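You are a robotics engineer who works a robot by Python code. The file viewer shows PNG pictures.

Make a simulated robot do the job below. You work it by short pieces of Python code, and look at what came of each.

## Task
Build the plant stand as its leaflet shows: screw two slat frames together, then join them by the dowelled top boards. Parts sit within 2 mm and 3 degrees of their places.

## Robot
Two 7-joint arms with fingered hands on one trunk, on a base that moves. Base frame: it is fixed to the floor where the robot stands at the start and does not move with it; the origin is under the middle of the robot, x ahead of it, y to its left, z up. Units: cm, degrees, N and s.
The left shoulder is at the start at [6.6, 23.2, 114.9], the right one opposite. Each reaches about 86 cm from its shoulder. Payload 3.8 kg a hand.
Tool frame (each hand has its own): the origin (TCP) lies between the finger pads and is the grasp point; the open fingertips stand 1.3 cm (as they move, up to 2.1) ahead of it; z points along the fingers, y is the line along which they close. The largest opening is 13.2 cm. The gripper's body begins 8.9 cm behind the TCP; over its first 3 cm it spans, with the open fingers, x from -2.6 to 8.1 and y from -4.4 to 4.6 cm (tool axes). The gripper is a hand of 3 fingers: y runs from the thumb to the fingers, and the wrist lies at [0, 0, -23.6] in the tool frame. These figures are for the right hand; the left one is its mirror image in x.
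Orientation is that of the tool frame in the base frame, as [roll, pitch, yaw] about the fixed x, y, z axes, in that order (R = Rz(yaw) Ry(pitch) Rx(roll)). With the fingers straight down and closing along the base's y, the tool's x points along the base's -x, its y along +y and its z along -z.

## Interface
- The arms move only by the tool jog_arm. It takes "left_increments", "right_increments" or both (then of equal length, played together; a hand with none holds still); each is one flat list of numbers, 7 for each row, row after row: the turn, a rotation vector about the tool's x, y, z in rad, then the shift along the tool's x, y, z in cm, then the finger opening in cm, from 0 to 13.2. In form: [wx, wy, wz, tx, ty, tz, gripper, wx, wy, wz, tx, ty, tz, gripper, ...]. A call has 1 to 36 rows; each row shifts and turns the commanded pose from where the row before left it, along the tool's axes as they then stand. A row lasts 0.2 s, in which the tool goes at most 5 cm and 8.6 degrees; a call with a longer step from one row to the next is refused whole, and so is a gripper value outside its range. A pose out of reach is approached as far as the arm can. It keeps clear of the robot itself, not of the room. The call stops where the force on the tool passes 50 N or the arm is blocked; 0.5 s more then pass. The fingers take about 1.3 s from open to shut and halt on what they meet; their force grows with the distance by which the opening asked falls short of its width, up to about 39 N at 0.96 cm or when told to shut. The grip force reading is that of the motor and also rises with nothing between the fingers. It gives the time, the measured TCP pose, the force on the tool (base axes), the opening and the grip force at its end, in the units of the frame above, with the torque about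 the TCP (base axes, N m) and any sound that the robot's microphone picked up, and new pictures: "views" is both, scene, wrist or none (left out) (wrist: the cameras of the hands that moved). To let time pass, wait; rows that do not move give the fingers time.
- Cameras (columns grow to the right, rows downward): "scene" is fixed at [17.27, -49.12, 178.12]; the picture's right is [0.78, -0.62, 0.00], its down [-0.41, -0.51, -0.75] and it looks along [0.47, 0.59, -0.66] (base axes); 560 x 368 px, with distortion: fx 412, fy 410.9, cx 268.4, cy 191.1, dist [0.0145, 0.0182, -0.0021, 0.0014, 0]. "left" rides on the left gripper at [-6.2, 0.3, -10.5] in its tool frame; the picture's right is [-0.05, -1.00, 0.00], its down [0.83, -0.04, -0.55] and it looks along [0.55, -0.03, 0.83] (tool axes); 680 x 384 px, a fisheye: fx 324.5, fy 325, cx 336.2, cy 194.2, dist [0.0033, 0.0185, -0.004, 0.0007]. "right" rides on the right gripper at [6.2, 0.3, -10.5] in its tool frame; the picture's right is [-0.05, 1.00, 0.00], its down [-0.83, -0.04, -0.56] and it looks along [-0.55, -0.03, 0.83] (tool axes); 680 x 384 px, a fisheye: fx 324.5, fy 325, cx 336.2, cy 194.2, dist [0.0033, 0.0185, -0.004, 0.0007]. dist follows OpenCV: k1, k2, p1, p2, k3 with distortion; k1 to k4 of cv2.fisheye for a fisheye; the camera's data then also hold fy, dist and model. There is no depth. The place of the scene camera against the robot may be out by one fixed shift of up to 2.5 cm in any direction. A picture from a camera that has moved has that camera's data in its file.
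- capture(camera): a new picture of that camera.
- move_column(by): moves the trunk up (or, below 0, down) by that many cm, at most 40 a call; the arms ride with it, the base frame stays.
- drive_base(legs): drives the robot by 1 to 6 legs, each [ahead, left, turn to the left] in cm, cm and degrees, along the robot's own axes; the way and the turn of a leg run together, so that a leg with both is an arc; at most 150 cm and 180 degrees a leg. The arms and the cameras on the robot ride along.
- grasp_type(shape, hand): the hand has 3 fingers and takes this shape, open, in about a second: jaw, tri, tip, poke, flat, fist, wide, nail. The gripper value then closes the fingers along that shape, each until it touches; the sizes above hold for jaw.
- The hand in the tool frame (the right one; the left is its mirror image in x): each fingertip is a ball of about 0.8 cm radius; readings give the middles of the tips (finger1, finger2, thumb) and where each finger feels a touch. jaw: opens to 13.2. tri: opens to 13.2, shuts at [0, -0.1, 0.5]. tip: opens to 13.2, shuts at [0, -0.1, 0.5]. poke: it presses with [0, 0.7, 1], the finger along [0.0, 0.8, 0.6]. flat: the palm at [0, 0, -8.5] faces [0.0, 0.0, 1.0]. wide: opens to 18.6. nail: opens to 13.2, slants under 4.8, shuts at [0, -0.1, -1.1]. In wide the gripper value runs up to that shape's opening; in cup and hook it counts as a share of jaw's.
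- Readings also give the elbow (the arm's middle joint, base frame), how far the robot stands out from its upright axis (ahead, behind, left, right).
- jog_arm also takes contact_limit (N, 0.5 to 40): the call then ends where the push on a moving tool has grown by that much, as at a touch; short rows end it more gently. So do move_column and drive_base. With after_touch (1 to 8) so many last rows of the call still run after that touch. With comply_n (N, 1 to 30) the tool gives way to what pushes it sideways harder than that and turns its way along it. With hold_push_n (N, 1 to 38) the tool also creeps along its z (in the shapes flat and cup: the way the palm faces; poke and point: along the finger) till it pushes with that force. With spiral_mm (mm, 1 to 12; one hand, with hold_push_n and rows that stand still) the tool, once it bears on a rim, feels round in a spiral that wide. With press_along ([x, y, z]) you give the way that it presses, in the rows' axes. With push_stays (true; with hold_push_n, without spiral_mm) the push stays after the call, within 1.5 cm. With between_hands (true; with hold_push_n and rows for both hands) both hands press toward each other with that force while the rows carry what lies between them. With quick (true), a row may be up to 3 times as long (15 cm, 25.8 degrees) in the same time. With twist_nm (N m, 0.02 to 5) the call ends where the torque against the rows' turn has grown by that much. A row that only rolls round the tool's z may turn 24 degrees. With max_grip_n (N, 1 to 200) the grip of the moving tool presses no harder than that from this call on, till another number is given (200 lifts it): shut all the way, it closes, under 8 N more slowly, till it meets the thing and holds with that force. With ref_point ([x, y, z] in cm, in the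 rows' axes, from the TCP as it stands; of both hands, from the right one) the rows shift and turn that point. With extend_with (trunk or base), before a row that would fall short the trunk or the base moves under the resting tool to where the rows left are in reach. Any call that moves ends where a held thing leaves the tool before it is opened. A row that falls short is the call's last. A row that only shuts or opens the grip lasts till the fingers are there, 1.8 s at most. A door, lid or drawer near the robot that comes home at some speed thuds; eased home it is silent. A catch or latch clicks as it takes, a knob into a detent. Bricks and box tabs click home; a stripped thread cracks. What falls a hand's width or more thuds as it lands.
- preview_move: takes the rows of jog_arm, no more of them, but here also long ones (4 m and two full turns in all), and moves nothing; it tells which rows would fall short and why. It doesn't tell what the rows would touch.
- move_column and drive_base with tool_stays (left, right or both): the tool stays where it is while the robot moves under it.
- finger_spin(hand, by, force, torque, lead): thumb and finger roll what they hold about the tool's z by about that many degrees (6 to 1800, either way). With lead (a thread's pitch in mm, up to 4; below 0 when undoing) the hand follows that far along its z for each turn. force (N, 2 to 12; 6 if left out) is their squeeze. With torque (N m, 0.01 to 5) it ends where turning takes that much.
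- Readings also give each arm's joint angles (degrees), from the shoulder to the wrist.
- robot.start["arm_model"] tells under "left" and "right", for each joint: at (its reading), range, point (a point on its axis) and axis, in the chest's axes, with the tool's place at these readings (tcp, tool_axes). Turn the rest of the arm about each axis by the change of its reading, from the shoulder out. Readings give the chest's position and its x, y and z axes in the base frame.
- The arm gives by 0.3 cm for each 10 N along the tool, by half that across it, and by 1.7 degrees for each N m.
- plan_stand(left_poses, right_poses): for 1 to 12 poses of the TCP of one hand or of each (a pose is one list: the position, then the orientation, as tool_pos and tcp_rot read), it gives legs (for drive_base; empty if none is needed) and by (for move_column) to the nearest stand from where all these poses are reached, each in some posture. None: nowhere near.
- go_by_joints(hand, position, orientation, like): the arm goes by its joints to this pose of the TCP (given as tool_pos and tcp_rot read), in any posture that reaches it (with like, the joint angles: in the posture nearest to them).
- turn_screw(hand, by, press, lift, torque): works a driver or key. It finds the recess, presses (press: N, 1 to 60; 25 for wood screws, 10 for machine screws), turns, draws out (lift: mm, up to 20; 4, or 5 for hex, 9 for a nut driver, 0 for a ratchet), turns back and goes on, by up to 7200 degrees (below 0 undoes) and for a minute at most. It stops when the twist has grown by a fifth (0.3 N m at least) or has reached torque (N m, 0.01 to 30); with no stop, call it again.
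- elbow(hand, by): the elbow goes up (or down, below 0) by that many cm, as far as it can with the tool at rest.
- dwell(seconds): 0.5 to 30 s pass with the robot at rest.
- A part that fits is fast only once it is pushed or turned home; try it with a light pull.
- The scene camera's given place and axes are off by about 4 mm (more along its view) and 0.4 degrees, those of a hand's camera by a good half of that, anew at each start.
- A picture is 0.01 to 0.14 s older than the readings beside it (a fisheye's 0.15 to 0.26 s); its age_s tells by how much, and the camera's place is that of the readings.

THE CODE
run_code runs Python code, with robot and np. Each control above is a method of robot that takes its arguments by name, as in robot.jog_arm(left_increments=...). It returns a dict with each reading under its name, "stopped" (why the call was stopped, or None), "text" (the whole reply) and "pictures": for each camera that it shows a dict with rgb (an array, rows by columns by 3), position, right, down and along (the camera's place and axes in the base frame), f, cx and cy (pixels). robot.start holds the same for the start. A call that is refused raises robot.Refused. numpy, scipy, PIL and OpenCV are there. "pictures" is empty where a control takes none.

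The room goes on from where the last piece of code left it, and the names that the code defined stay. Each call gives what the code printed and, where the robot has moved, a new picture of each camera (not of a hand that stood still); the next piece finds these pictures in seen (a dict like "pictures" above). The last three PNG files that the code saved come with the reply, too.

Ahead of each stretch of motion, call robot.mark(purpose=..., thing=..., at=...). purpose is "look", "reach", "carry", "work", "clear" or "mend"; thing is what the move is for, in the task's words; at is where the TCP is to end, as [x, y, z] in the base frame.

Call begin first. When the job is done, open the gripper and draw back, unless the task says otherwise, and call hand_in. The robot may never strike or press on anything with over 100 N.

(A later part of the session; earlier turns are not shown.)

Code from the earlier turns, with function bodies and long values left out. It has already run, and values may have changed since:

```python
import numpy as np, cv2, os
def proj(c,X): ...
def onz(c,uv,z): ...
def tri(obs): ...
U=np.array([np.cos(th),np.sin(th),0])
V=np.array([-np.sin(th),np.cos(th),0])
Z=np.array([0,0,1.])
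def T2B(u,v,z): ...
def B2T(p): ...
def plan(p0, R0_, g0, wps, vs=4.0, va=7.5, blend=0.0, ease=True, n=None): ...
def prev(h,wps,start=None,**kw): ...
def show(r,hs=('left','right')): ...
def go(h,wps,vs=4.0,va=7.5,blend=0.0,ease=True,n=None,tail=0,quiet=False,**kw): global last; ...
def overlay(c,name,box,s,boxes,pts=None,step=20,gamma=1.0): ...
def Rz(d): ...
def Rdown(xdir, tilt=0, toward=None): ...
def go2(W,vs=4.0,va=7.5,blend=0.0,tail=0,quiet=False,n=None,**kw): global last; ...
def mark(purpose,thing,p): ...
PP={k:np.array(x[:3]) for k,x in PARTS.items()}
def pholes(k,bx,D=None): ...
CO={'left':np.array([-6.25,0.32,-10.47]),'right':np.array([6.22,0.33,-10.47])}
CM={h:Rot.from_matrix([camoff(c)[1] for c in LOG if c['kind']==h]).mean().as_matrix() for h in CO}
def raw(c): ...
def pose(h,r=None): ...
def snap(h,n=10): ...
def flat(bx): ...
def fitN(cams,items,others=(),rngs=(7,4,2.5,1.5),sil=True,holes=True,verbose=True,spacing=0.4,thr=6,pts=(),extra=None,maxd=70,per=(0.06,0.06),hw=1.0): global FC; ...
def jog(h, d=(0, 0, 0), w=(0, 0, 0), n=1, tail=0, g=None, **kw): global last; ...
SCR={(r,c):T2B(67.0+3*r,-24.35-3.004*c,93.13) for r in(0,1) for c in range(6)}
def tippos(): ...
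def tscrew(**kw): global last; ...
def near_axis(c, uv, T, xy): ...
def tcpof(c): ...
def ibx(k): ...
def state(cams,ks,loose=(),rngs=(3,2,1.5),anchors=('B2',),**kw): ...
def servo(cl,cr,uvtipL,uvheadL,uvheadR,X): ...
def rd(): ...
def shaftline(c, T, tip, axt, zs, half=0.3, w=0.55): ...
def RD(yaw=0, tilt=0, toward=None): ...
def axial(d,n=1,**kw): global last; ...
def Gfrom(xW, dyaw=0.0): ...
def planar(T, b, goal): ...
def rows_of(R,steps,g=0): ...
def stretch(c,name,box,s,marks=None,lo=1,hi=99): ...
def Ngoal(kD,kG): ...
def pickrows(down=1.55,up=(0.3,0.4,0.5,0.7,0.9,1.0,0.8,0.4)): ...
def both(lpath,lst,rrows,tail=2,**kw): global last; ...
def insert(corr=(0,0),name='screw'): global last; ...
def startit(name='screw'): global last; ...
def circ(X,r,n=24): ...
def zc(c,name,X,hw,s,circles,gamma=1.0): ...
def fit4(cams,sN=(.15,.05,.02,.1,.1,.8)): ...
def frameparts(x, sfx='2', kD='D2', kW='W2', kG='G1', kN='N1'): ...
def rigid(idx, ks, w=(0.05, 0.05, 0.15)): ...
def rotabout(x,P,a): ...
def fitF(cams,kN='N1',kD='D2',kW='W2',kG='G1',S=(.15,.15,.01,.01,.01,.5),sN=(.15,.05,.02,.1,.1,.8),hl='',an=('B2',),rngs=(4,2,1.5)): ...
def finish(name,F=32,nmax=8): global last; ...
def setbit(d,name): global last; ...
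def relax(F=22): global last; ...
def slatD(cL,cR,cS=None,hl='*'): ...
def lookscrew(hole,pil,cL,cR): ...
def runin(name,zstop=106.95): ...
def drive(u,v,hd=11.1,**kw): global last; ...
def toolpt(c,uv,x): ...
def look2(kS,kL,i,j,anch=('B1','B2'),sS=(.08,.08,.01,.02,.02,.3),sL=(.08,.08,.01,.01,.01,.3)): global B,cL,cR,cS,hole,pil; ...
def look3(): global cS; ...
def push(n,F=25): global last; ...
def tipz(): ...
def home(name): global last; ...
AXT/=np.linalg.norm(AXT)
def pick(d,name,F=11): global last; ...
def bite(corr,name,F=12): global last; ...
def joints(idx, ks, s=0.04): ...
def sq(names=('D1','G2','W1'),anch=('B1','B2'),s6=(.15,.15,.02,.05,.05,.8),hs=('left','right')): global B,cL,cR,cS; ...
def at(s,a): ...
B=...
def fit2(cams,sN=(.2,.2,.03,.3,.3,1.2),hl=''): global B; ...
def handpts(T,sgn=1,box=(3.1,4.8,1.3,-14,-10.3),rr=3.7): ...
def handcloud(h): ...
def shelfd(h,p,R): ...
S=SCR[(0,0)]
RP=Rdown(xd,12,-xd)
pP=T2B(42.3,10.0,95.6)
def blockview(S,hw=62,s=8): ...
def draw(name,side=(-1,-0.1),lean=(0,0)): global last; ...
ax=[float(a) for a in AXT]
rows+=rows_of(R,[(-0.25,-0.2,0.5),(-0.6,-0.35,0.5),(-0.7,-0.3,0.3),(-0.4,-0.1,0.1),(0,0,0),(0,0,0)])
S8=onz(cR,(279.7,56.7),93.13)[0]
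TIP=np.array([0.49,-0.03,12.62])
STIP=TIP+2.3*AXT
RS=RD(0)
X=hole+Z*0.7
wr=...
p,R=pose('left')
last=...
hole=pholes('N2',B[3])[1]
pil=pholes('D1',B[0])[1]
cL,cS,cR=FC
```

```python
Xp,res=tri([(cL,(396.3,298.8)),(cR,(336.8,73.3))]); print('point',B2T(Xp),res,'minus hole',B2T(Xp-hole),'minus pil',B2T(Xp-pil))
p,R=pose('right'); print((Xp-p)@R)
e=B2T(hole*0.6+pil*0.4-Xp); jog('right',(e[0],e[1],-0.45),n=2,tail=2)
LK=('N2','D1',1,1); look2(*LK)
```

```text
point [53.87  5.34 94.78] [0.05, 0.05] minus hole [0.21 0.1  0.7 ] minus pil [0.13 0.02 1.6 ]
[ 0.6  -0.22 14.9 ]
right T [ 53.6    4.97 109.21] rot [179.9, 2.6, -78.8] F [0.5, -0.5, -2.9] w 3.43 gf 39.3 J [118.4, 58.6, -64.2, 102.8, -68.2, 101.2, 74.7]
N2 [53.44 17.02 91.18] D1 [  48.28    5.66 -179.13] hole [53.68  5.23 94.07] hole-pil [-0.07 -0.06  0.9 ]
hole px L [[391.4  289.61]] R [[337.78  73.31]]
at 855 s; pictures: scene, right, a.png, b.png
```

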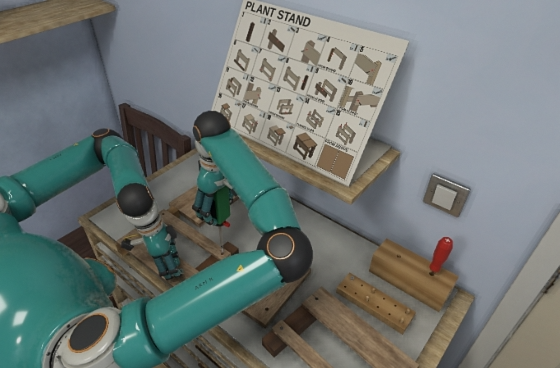

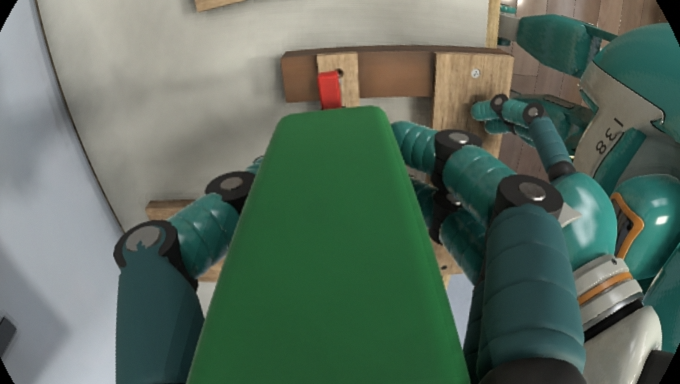

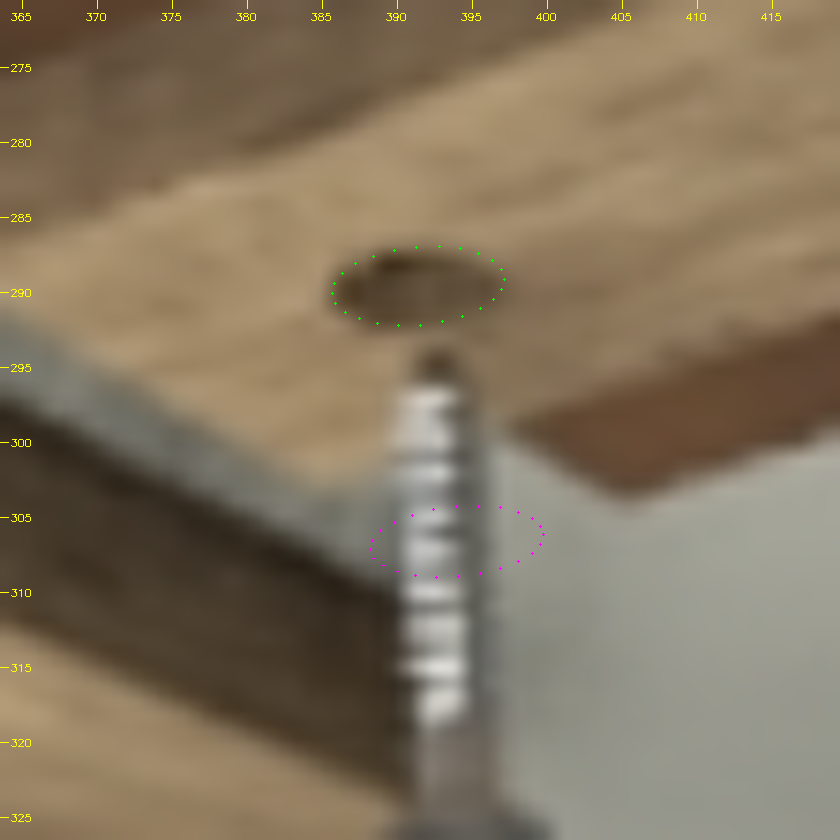

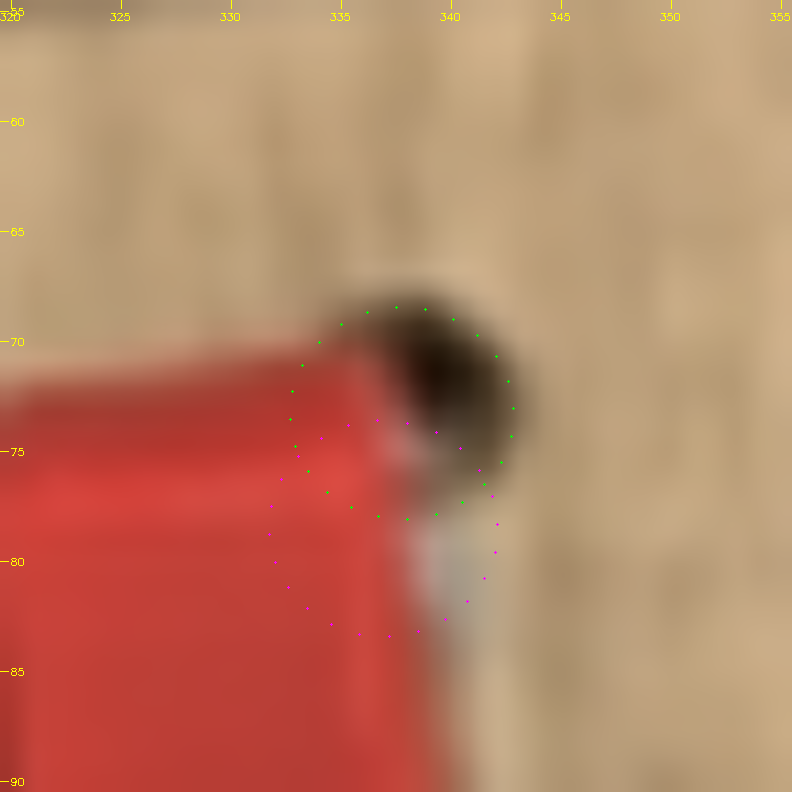

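```python
Xp,res=tri([(cL,(392.6,293.4)),(cR,(336.8,73.3))]); print('minus hole',B2T(Xp-hole),'minus pil',B2T(Xp-pil))
pr,Rr=pose('right'); mark('carry','screw 7 (into its hole)',pr-Z*1.4)
st=[(-0.05,0.05,-0.15),(0,0,-0.25),(0,0,-0.25),(0.02,0.02,-0.2)]+[(0,0,-0.2)]*6
last=robot.jog_arm(right_increments=rows_of(Rr,st),contact_limit=4); rd(); print('tip z',tipz())
look2(*LK)
```

```text
minus hole [ 0.1  -0.03  0.24] minus pil [ 0.03 -0.1   1.14]
t 857.3 z 107.89 F [0.3, -0.6, -1.7] M [0.02, 0.01, 0.03] None stopped in row 10 (right hand): the force on the tool changed by as much as was asked; the commanded pose now lies on the row's line, as far along as the tool got []
tip z 95.26076354505784
N2 [53.45 17.06 91.35] D1 [  48.29    5.66 -179.1 ] hole [53.73  5.26 94.07] hole-pil [-0.02 -0.03  0.89]
hole px L [[391.97 289.66]] R [[336.93  78.14]]
at 857 s; pictures: scene, right, a.png, b.png
```

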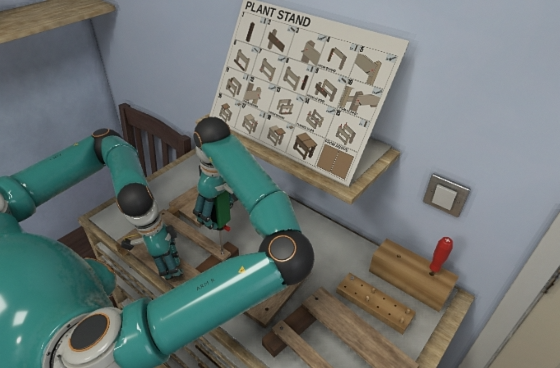

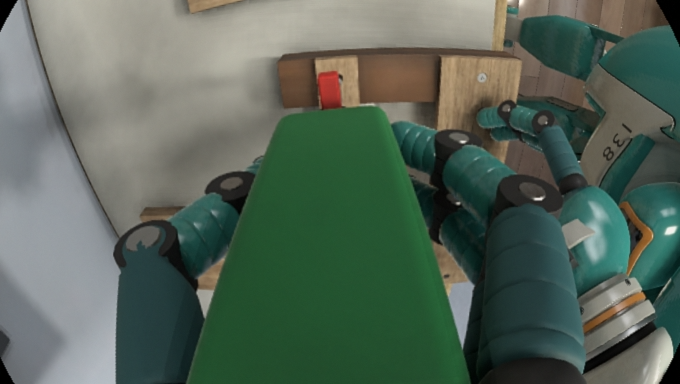

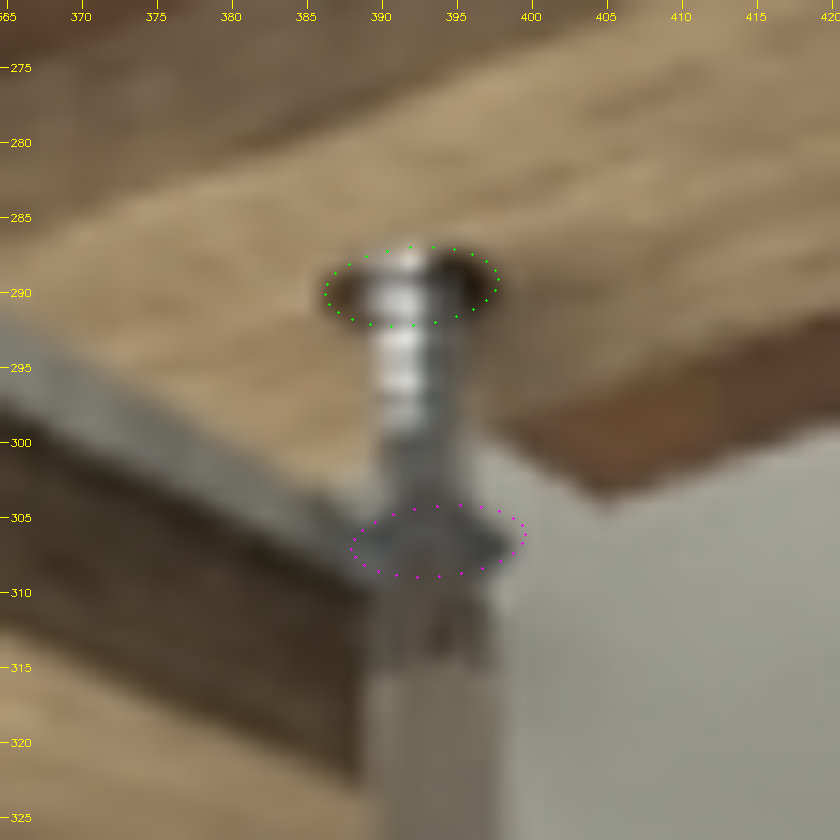

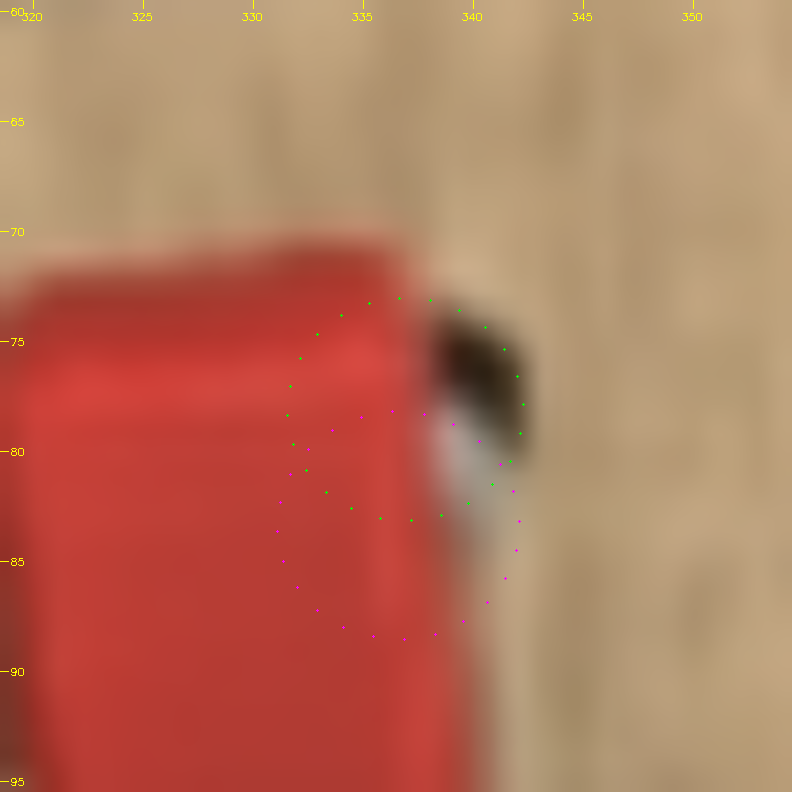

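```python
PP['N2']=flat(B[0])
ok=bite((-0.03,-0.02),'screw 7'); print(ok)
if ok: home('screw 7')
cR=snap('right'); cS=snap('scene'); cL=snap('left'); fit2([cL,cS,cR],sN=(.1,.1,.02,.05,.05,.5),hl='*'); show(last)
hole=pholes('N2',B[3])[1]; pil=pholes('D1',B[0])[1]; cL,cS,cR=FC; lookscrew(hole,pil,cL,cR); print('tip-pil',B2T(tippos()-pil))
```

```text
t 859.2 z 107.81 F [0.3, 0.0, 7.3] M [0.04, -0.05, 0.11] None None []
t 860.4 z 107.5 F [-0.3, 0.1, 8.3] M [-0.03, 0.02, 0.13] None None []
sunk 0.39 tip z 94.87
True
t 861.8 z 107.31 F [0.8, -0.3, 12.7] M [-0.07, -0.04, 0.22] None None []
t 862.8 z 107.31 F [-1.2, -1.6, 16.8] M [-0.07, -0.02, 0.24] None None []
t 863.7 z 107.02 F [-0.5, -0.5, 16.3] M [-0.04, -0.09, 0.26] None None []
t 864.5 z 106.89 F [-0.5, -0.8, 18.0] M [-0.06, -0.06, 0.3] None None []
t 865.9 z 106.45 F [0.3, -1.6, 23.5] M [-0.1, -0.09, 0.38] None None []
t 866.7 z 106.37 F [-0.1, -0.6, 28.5] M [-0.08, -0.04, 0.63] None None []
t 867.3 z 106.37 F [0.4, -1.0, 28.5] M [-0.06, -0.16, 0.28] None None []
t 867.9 z 106.37 F [0.4, -0.6, 28.5] M [-0.05, -0.08, 0.72] None None ['heard: click']
tip z 93.74 clicked True
t 870.0 z 107.84 F [0.7, 0.7, -3.2] M [0.01, 0.01, -0.03] None None []
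D1 ctr [48.28  5.63 91.69] rpy [   0.     -0.   -179.39]
G2 ctr [47.83 28.91 91.67] rpy [   0.     -0.   -179.82]
W1 ctr [42.06 16.92 93.62] rpy [ 0.    0.   91.08]
N2 ctr [53.57 17.06 93.63] rpy [-0.01  0.   90.69]
hole-pilot D [-0.03  0.02  0.9 ] G [0.14 0.12 0.94]
left T [42.17  9.96 95.55] rot [179.4, -12.3, -30.8] F [-1.9, 0.9, 19.3] w 1.7 gf 0.0 J [104.6, 32.3, -63.6, 125.4, -96.9, 93.9, 162.3]
right T [ 53.49   5.04 107.84] rot [-179.9, 2.5, -79.0] F [0.7, 0.7, -3.2] w 3.67 gf 39.4 J [116.5, 58.8, -64.3, 104.8, -69.7, 99.9, 75.7]
tip-pil [-0.2  -0.09  1.98]
at 870 s; pictures: scene, a.png, b.png
```

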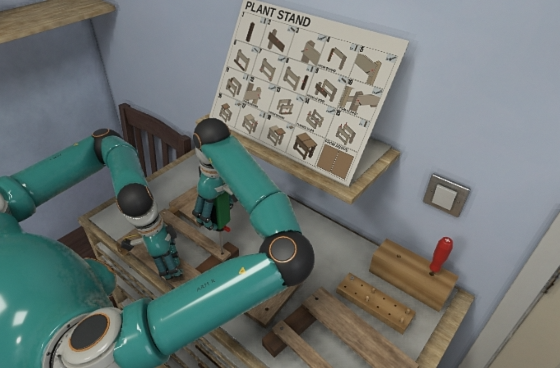

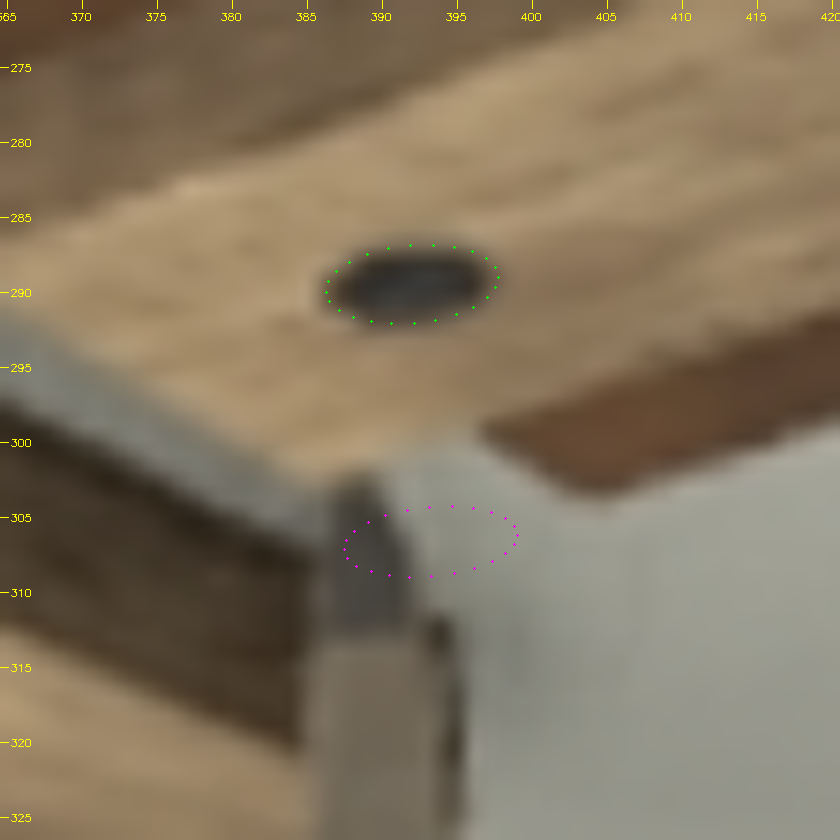

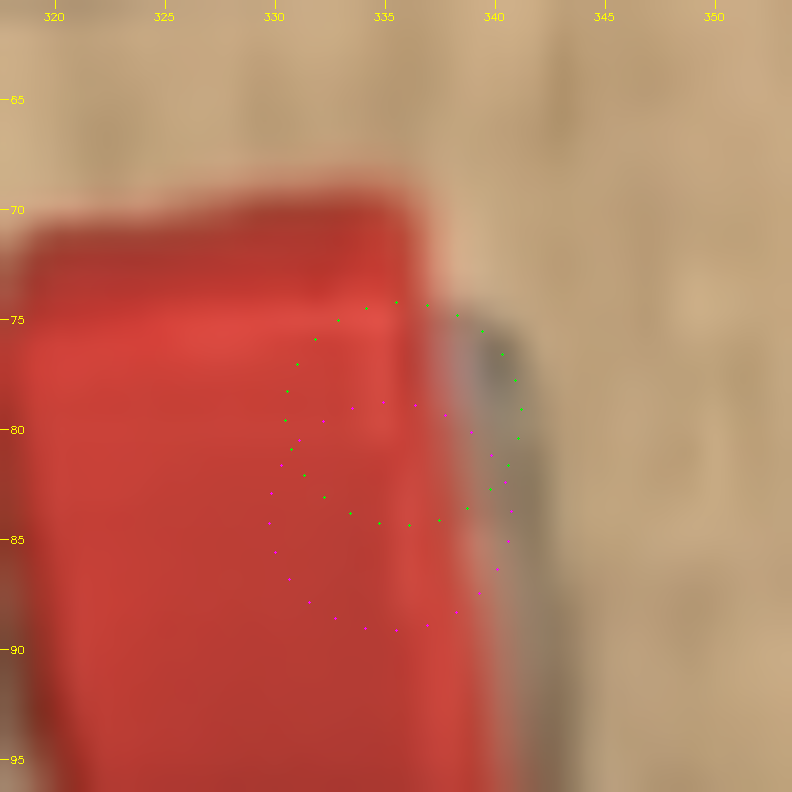

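```python
Xt=tri([(cL,(388.3,301.5)),(cR,(338.6,80.0))]); p,R=pose('right'); print(B2T(Xt[0]-tippos()),Xt[1],(Xt[0]-p)@R)
TIP=np.array([0.56,0.03,12.68]); STIP=TIP+2.3*AXT
Xn=T2B(56.4,26.6,91.8)
wr=[(tippos()+Z*1.0+V*2-RS@TIP,RS,None),(Xn+Z*4.0-V*2-RS@TIP,RS,None),(Xn+Z*2.5-RS@TIP,RS,None),(Xn-RS@TIP,RS,None)]
t=prev('right',wr,vs=3); print(t)
if t.startswith('every'):
    mark('mend','light leg and narrow slat (nudge into line)',Xn-RS@TIP)
    go('right',wr,vs=2.2,blend=0.4,tail=2)
    cR=snap('right'); cS=snap('scene'); cL=snap('left'); fit2([cL,cS,cR],sN=(.1,.1,.02,.05,.05,.5),hl='*'); overlay(FC[2],'a.png',(250,10,520,150),5,B[:4]); print(B2T(tippos()))
```

```text
[-0.05 -0.11 -0.14] [0.01, 0.01] [ 0.6   0.02 12.76]
every row is in reach
right fingertips at the last pose, as now bent (base frame): [[48.0, 35.4, 103.7], [47.3, 37.7, 103.9], [52.8, 37.5, 104.1]]
right T [ 56.39  26.6  104.23] rot [-179.7, 2.1, -79.1] F [-0.2, -0.7, -3.6] w 3.62 gf 39.1 J [124.2, 21.4, -71.1, 70.6, -77.0, 95.7, 77.6]
  err [-0.08 -0.05 -0.25] 0.38 t 873.9
D1 ctr [48.28  5.61 91.69] rpy [   0.     -0.   -179.42]
G2 ctr [47.84 28.94 91.67] rpy [  -0.     -0.   -179.81]
W1 ctr [42.08 16.92 93.62] rpy [ 0.    0.   91.05]
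N2 ctr [53.59 17.04 93.63] rpy [-0.   -0.   90.53]
hole-pilot D [-0.04  0.03  0.9 ] G [0.19 0.07 0.93]
[56.38 26.51 91.55]
at 874 s; pictures: scene, right, a.png
```

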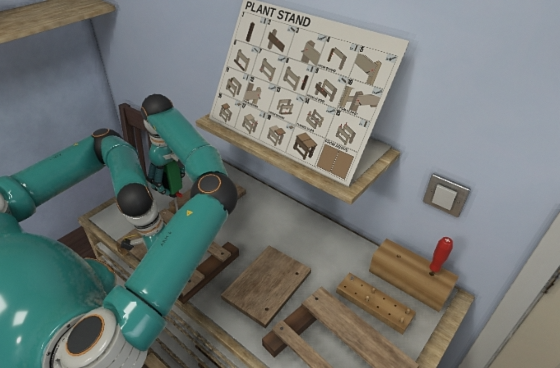

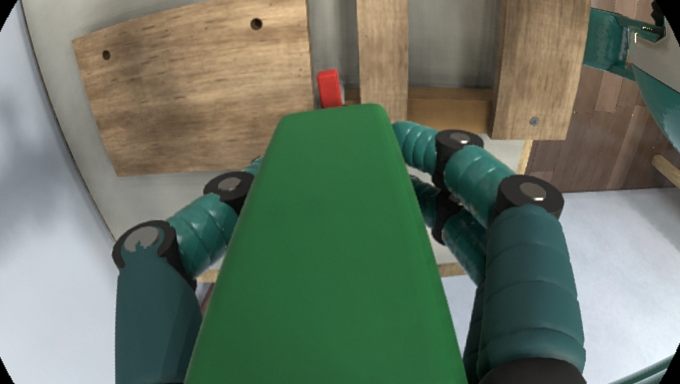

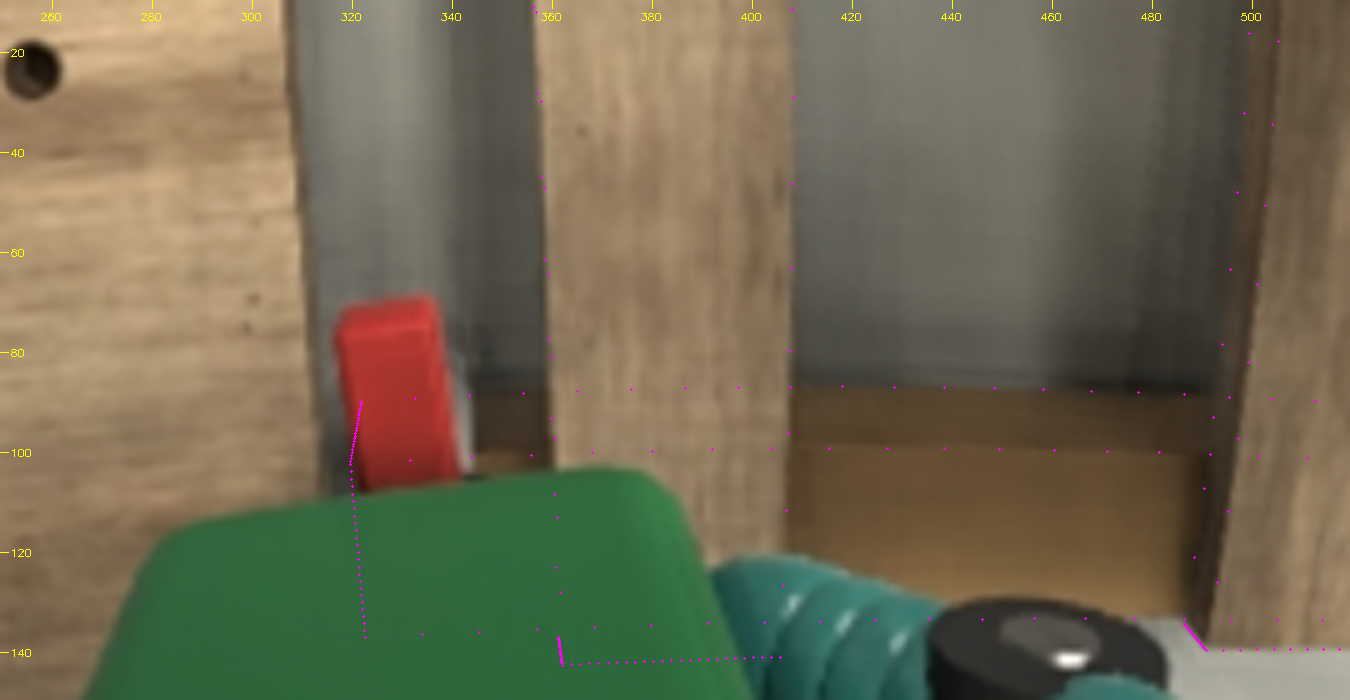

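```python
pr,Rr=pose('right'); F0=np.array(last['right_mean force'] if 'right_mean force' in last else last['right_force'])
last=robot.jog_arm(right_increments=rows_of(Rr,[(-0.45,0.15,0),(-0.35,0.15,0),(-0.2,0,0),(-0.17,0,0)]+[(0,0,0)]*3)); print('F',B2T(np.array(last['right_mean force'])-F0),B2T(tippos()))
cR=snap('right'); cS=snap('scene'); cL=snap('left'); fit2([cL,cS,cR],sN=(.15,.1,.02,.05,.05,.6),hl='*'); overlay(FC[2],'a.png',(250,10,520,150),5,B[:4])
```

```text
F [0.47 0.16 0.36] [55.26 26.86 91.67]
D1 ctr [48.27  5.61 91.69] rpy [  -0.    -0.  -179.4]
G2 ctr [47.82 28.9  91.67] rpy [  -0.     -0.   -179.95]
W1 ctr [42.06 16.89 93.62] rpy [ 0.    0.   91.06]
N2 ctr [53.59 17.03 93.63] rpy [-0.01 -0.   90.61]
hole-pilot D [-0.02  0.02  0.89] G [0.19 0.11 0.93]
at 876 s; pictures: scene, right, a.png
```

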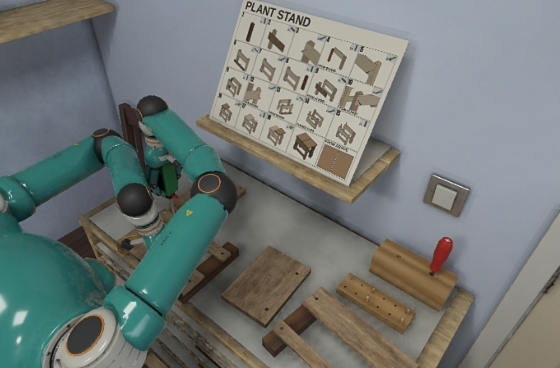

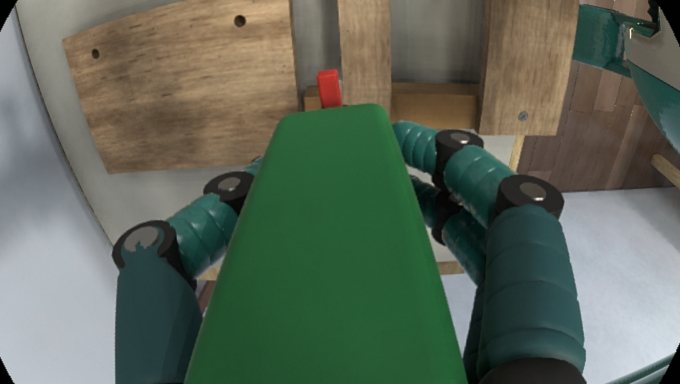

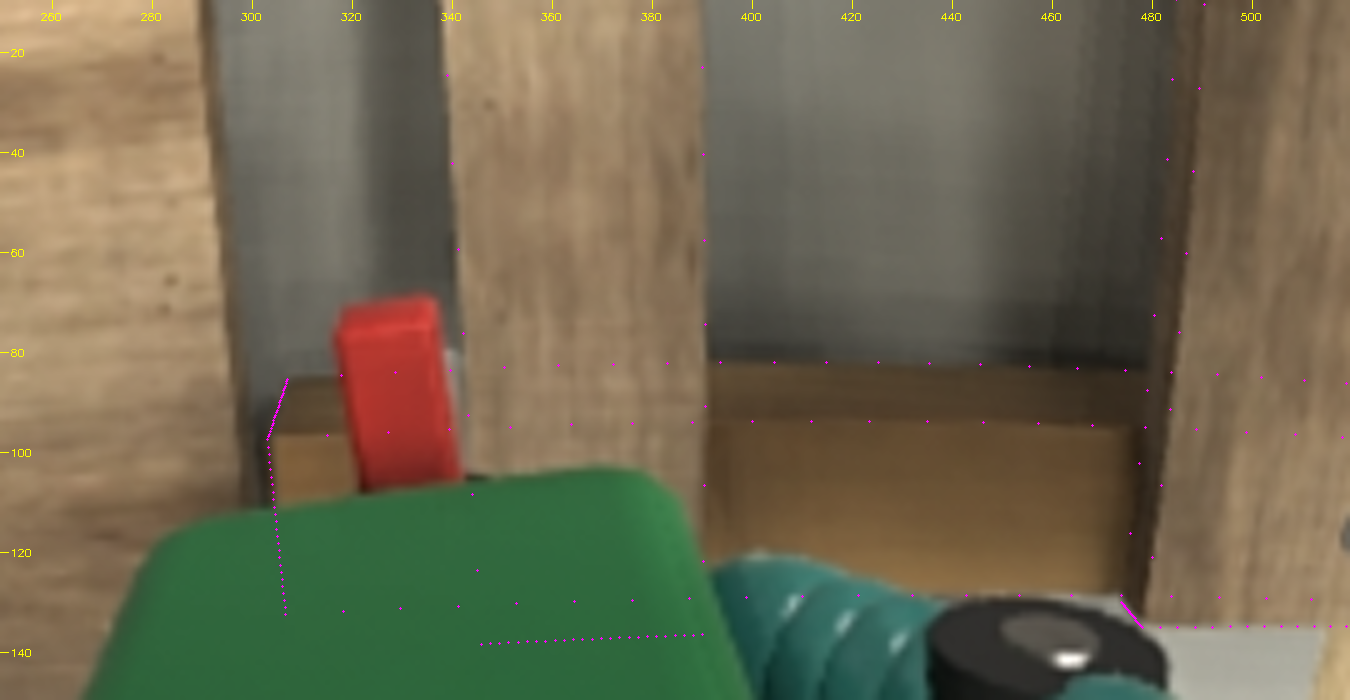

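```python
def nudge(d,n=2):
    global last,cR,cS,cL
    pr,Rr=pose('right')
    last=robot.jog_arm(right_increments=rows_of(Rr,[(d[0]/n,d[1]/n,0)]*n+[(0,0,0)]*3)); print('F',B2T(np.array(last['right_mean force'])-F0),B2T(tippos()))
    cR=snap('right'); cS=snap('scene'); cL=snap('left'); fit2([cL,cS,cR],sN=(.15,.1,.02,.05,.05,.6),hl='*'); overlay(FC[2],'a.png',(250,10,520,150),5,B[:4])
nudge((-0.35,0))
```

```text
F [2.16 0.01 0.11] [54.97 26.83 91.72]
D1 ctr [48.27  5.62 91.69] rpy [  -0.     -0.   -179.28]
G2 ctr [47.78 28.9  91.67] rpy [ -0.  -0. 180.]
W1 ctr [42.05 16.89 93.62] rpy [-0.    0.   91.13]
N2 ctr [53.49 17.04 93.63] rpy [-0.01 -0.   91.09]
hole-pilot D [-0.01  0.01  0.89] G [0.03 0.13 0.93]
at 877 s; pictures: scene, right, a.png
```

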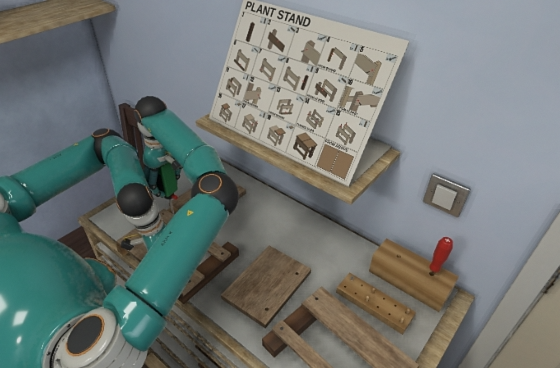

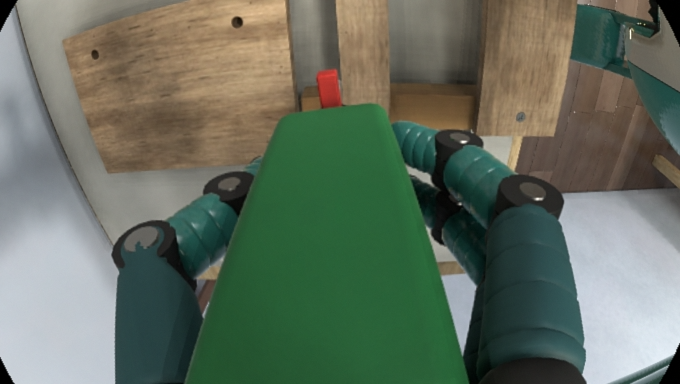

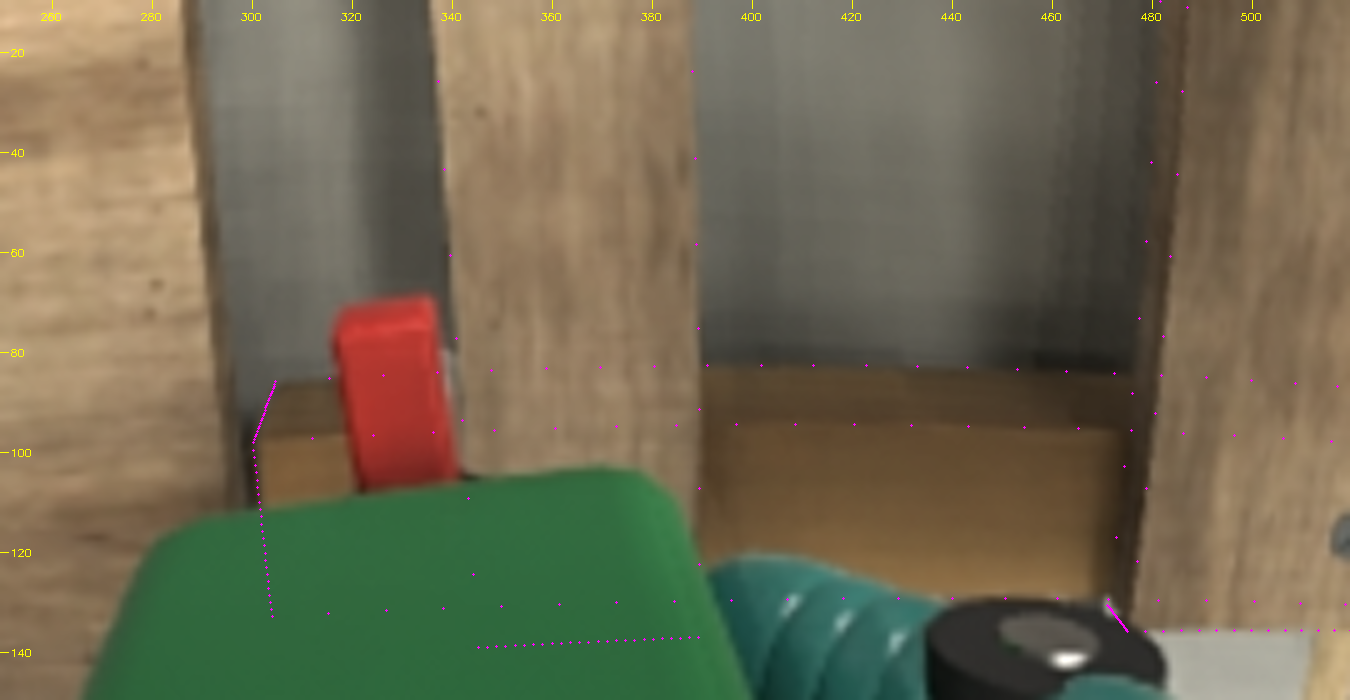

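```python
pr,Rr=pose('right')
last=robot.jog_arm(right_increments=rows_of(Rr,[(-0.08,0,0),(0,0,0),(0.5,0,0),(0.8,0.05,0),(0.5,0.2,0)]))
nudge((0,0.62),3)
```

```text
F [-0.47 -2.78  0.08] [56.55 27.45 91.63]
D1 ctr [48.27  5.64 91.69] rpy [   0.     -0.   -179.13]
G2 ctr [47.77 28.94 91.67] rpy [  -0.     -0.   -179.82]
W1 ctr [42.03 16.9  93.62] rpy [ 0.    0.   91.27]
N2 ctr [53.45 17.09 93.63] rpy [-0.   -0.01 91.29]
hole-pilot D [-0.02  0.02  0.9 ] G [-0.05  0.12  0.94]
at 880 s; pictures: scene, right, a.png
```

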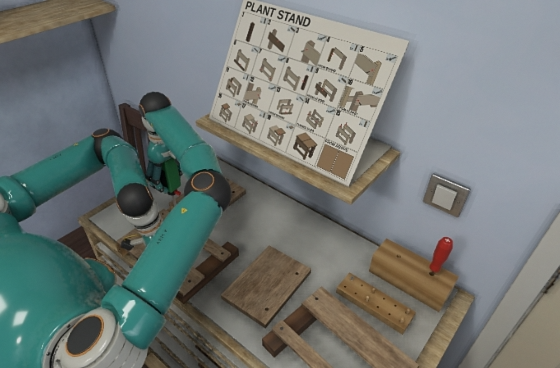

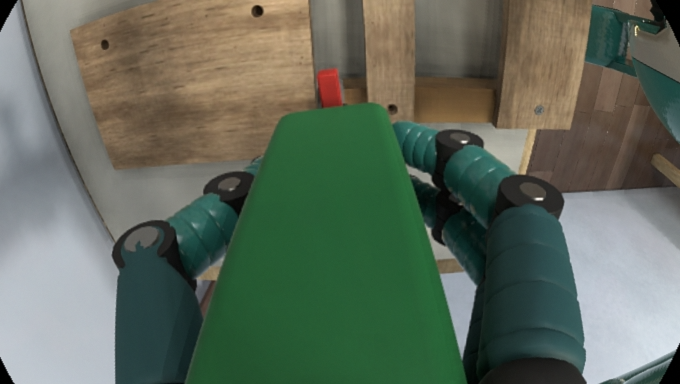

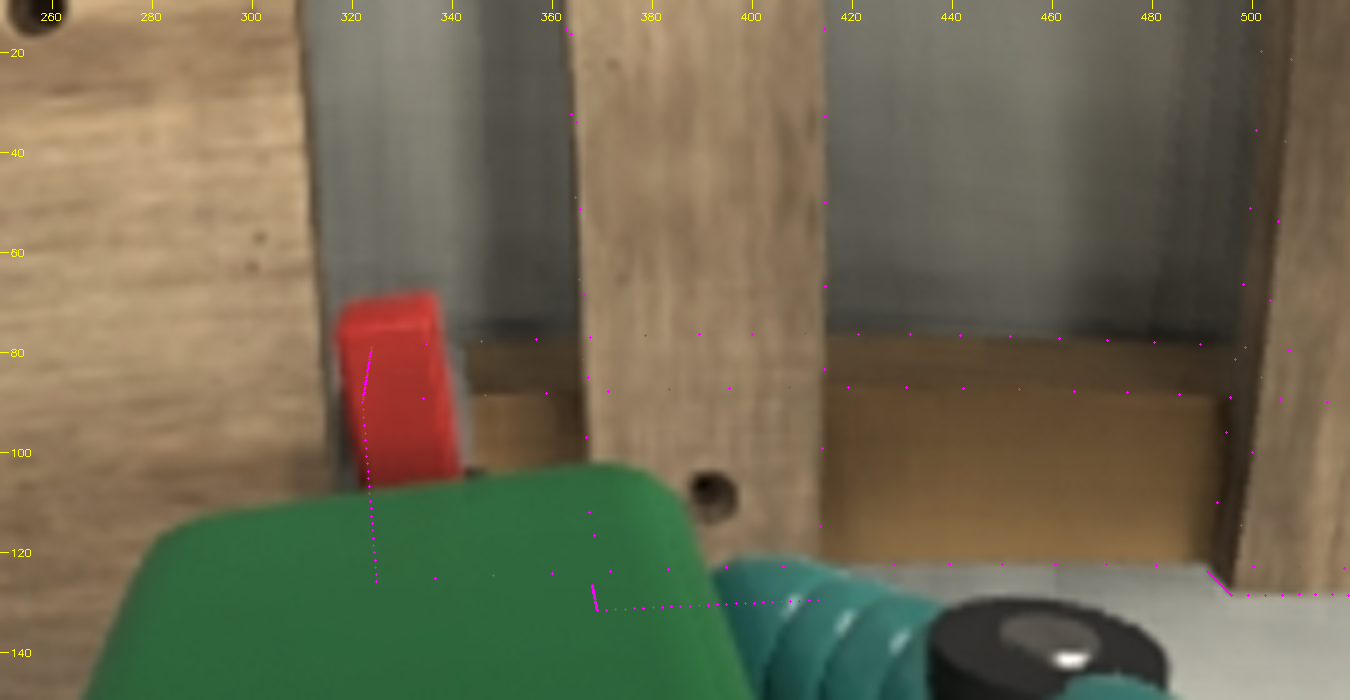

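```python
def nudge(d,n=2):
    global last,cR,cS,cL
    pr,Rr=pose('right')
    last=robot.jog_arm(right_increments=rows_of(Rr,[(d[0]/n,d[1]/n,0)]*n+[(0,0,0)]*3)); print('F',B2T(np.array(last['right_mean force'])-F0),B2T(tippos()))
    cR=snap('right'); cS=snap('scene'); cL=snap('left'); fit2([cL,cS,cR],sN=(.15,.1,.02,.05,.05,.6),hl='*'); overlay(FC[2],'a.png',(340,60,520,150),7,B[:4],pts=np.vstack([circ(pholes('N2',B[3])[0],0.4),pholes('W1',B[2])[0]]))
nudge((0,0.25))
```

```text
F [-1.16 -3.81  0.1 ] [56.47 27.54 91.61]
D1 ctr [48.27  5.66 91.69] rpy [   0.     -0.   -179.06]
G2 ctr [47.75 28.97 91.67] rpy [  -0.      0.   -179.67]
W1 ctr [42.01 16.92 93.62] rpy [ 0.    0.   91.33]
N2 ctr [53.43 17.11 93.64] rpy [-0.   -0.02 91.32]
hole-pilot D [-0.02  0.02  0.9 ] G [-0.04  0.1   0.95]
at 881 s; pictures: scene, a.png
```

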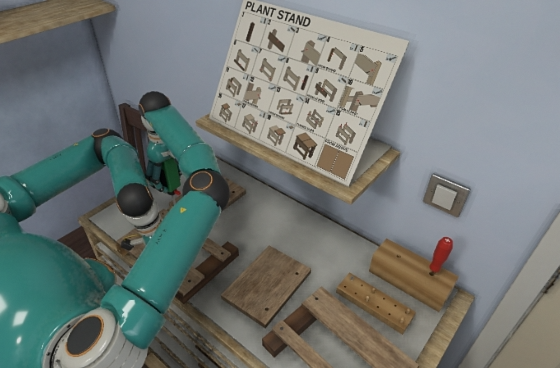

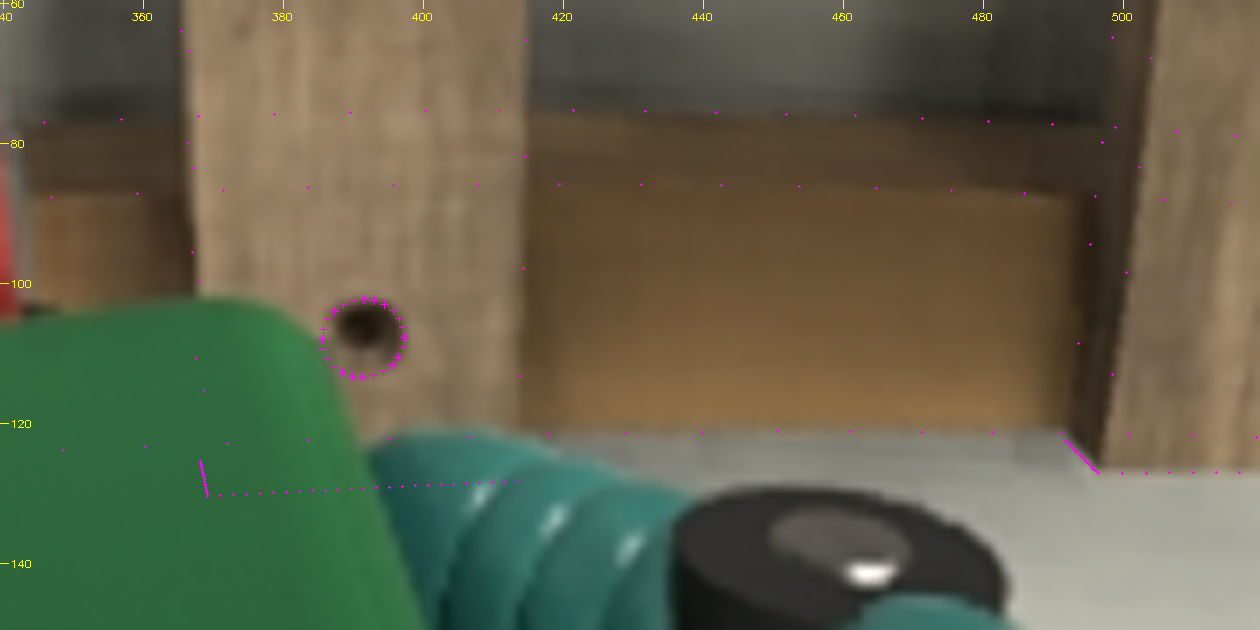

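```python
nudge((0.05,0.3))
nudge((0,-0.95),3)
```

```text
F [-1.1  -5.12  0.62] [56.56 27.72 91.63]
D1 ctr [48.28  5.69 91.69] rpy [   0.     -0.   -178.96]
G2 ctr [47.69 29.01 91.67] rpy [  -0.     0.  -179.4]
W1 ctr [41.99 16.94 93.62] rpy [ 0.   -0.   91.45]
N2 ctr [53.45 17.16 93.64] rpy [-0.   -0.01 91.34]
hole-pilot D [-0.02  0.03  0.9 ] G [0.02 0.08 0.94]
F [-0.23 -0.2   0.12] [56.61 27.3  91.61]
D1 ctr [48.27  5.69 91.69] rpy [   0.     -0.   -178.97]
G2 ctr [47.67 29.01 91.67] rpy [  -0.     -0.   -179.46]
W1 ctr [41.99 16.93 93.62] rpy [ 0.    0.   91.47]
N2 ctr [53.44 17.15 93.63] rpy [-0.   -0.   91.31]
hole-pilot D [-0.03  0.02  0.9 ] G [0.04 0.08 0.94]
at 884 s; pictures: scene, right, a.png
```

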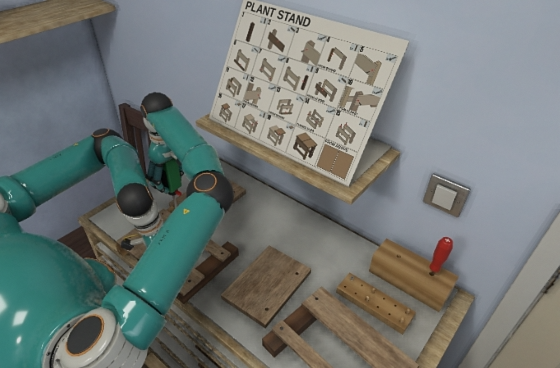

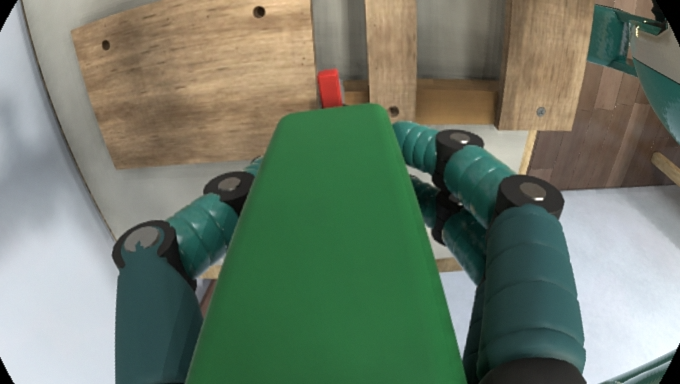

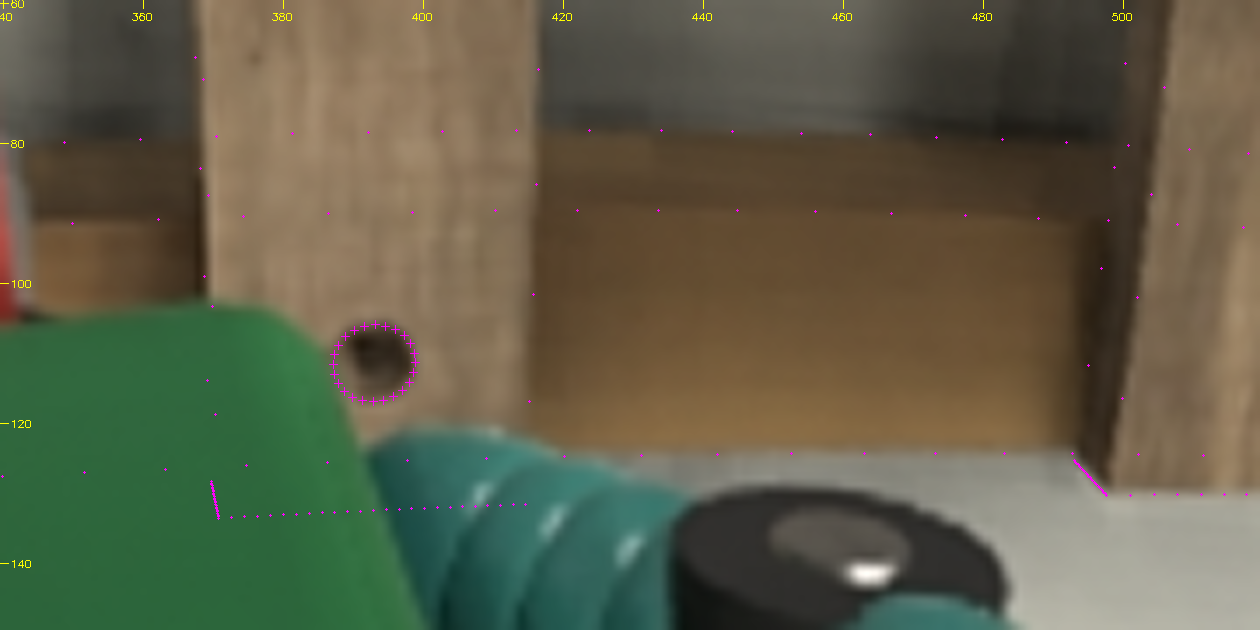

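```python
TIP=np.array([0.6,0.05,12.7]); STIP=TIP+2.3*AXT; RS=RD(0)
R1=RD(45,4.0,-V); print([round(shelfd('right',S8+Z*dz-R1@TIP,R1),2) for dz in (-0.3,0.3,0.9,1.5,2.0)])
p,R=pose('left'); xd=Rz(338)@U; RP=Rdown(xd,12,-xd); pP=T2B(41.9,26.3,95.6)
wl=[(p+Z*2.2,R,1.6),(pP+Z*1.6,RP,1.6)]
t0=tippos()
wr=[(t0+Z*2.5-V*0.4-RS@TIP,RS,None),(t0+Z*4.6-V*3-RS@TIP,RS,None),(T2B(57.5,-15,96.3)-RD(25)@TIP,RD(25),None),(T2B(62.5,-26.8,95.6)-R1@TIP,R1,None),(S8+Z*1.3-U*1.5-V*1.0-R1@TIP,R1,None)]
a=prev('left',wl,vs=3); b=prev('right',wr+[(S8+Z*0.5-R1@TIP,R1,None)],vs=3); print(a,b)
print([round(shelfd('right',x,y),2) for x,y,g in plan(*pose('right'),0,wr+[(S8+Z*0.5-R1@TIP,R1,None)],vs=3,blend=0.4)])
```

```text
[0.65, 0.52, 0.51, 0.23, 0.23]
left hand would fall short: row 8 (row 8: joint 4, 6, 7 at its end (1 is at the shoulder); short by 1.3 cm and 2.0 degrees; another posture of the arm reaches the last pose; with extend_with the robot looks for a place from which the rows are in reach)
left fingertips at the last pose, as now bent (base frame): [[34.7, 32.7, 95.8], [37.0, 32.3, 96.3], [36.4, 35.7, 96.2]] every row is in reach
right fingertips at the last pose, as now bent (base frame): [[73.1, -13.9, 105.7], [71.0, -12.8, 106.0], [74.9, -9.1, 106.3]]
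[6.47, 5.69, 4.98, 4.86, 4.78, 4.7, 4.62, 4.55, 4.48, 4.42, 4.35, 4.28, 4.22, 4.16, 3.92, 3.47, 3.0, 2.0, 1.01, 1.64, 2.14, 1.61, 0.96, 0.51]
at 884 s; pictures: scene
```

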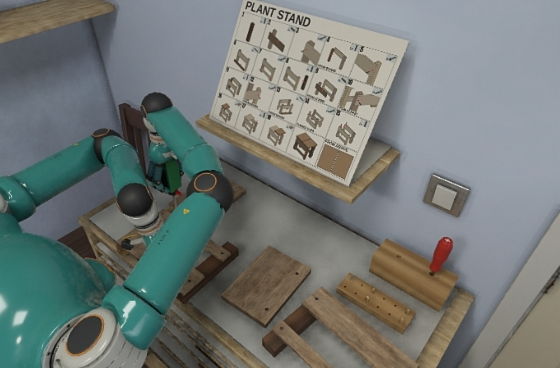

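```python
hole=pholes('N2',ibx('N2'))[0]
def campx(h,p,R,X):
    c=dict(raw(cL if h=='left' else cR)); c['position']=p+R@CO[h]; c['right'],c['down'],c['along']=(R@CM[h]).T
    return proj(c,X).round(0).tolist()
for u,v,yaw,tl in ((43.2,28.8,325,8),(43.5,28.8,330,4),(43.8,29,332,0),(43.5,28.8,322,4)):
    xd=Rz(yaw)@U; RPc=Rdown(xd,tl,-xd); pc=T2B(u,v,95.5)
    print(u,v,yaw,tl,campx('left',pc,RPc,np.array([hole,hole+Z*3])),prev('left',[(p+Z*2.2,R,1.6),(pc+Z*1.6,RPc,1.6),(pc-Z*0.5,RPc,1.6)],vs=3).split('\n')[0])
```

```text
43.2 28.8 325 8 [[425.0, 272.0], [434.0, 316.0]] every row is in reach
43.5 28.8 330 4 [[412.0, 283.0], [420.0, 327.0]] every row is in reach
43.8 29 332 0 [[403.0, 292.0], [411.0, 335.0]] every row is in reach
43.5 28.8 322 4 [[433.0, 275.0], [443.0, 319.0]] every row is in reach
at 884 s; pictures: scene
```

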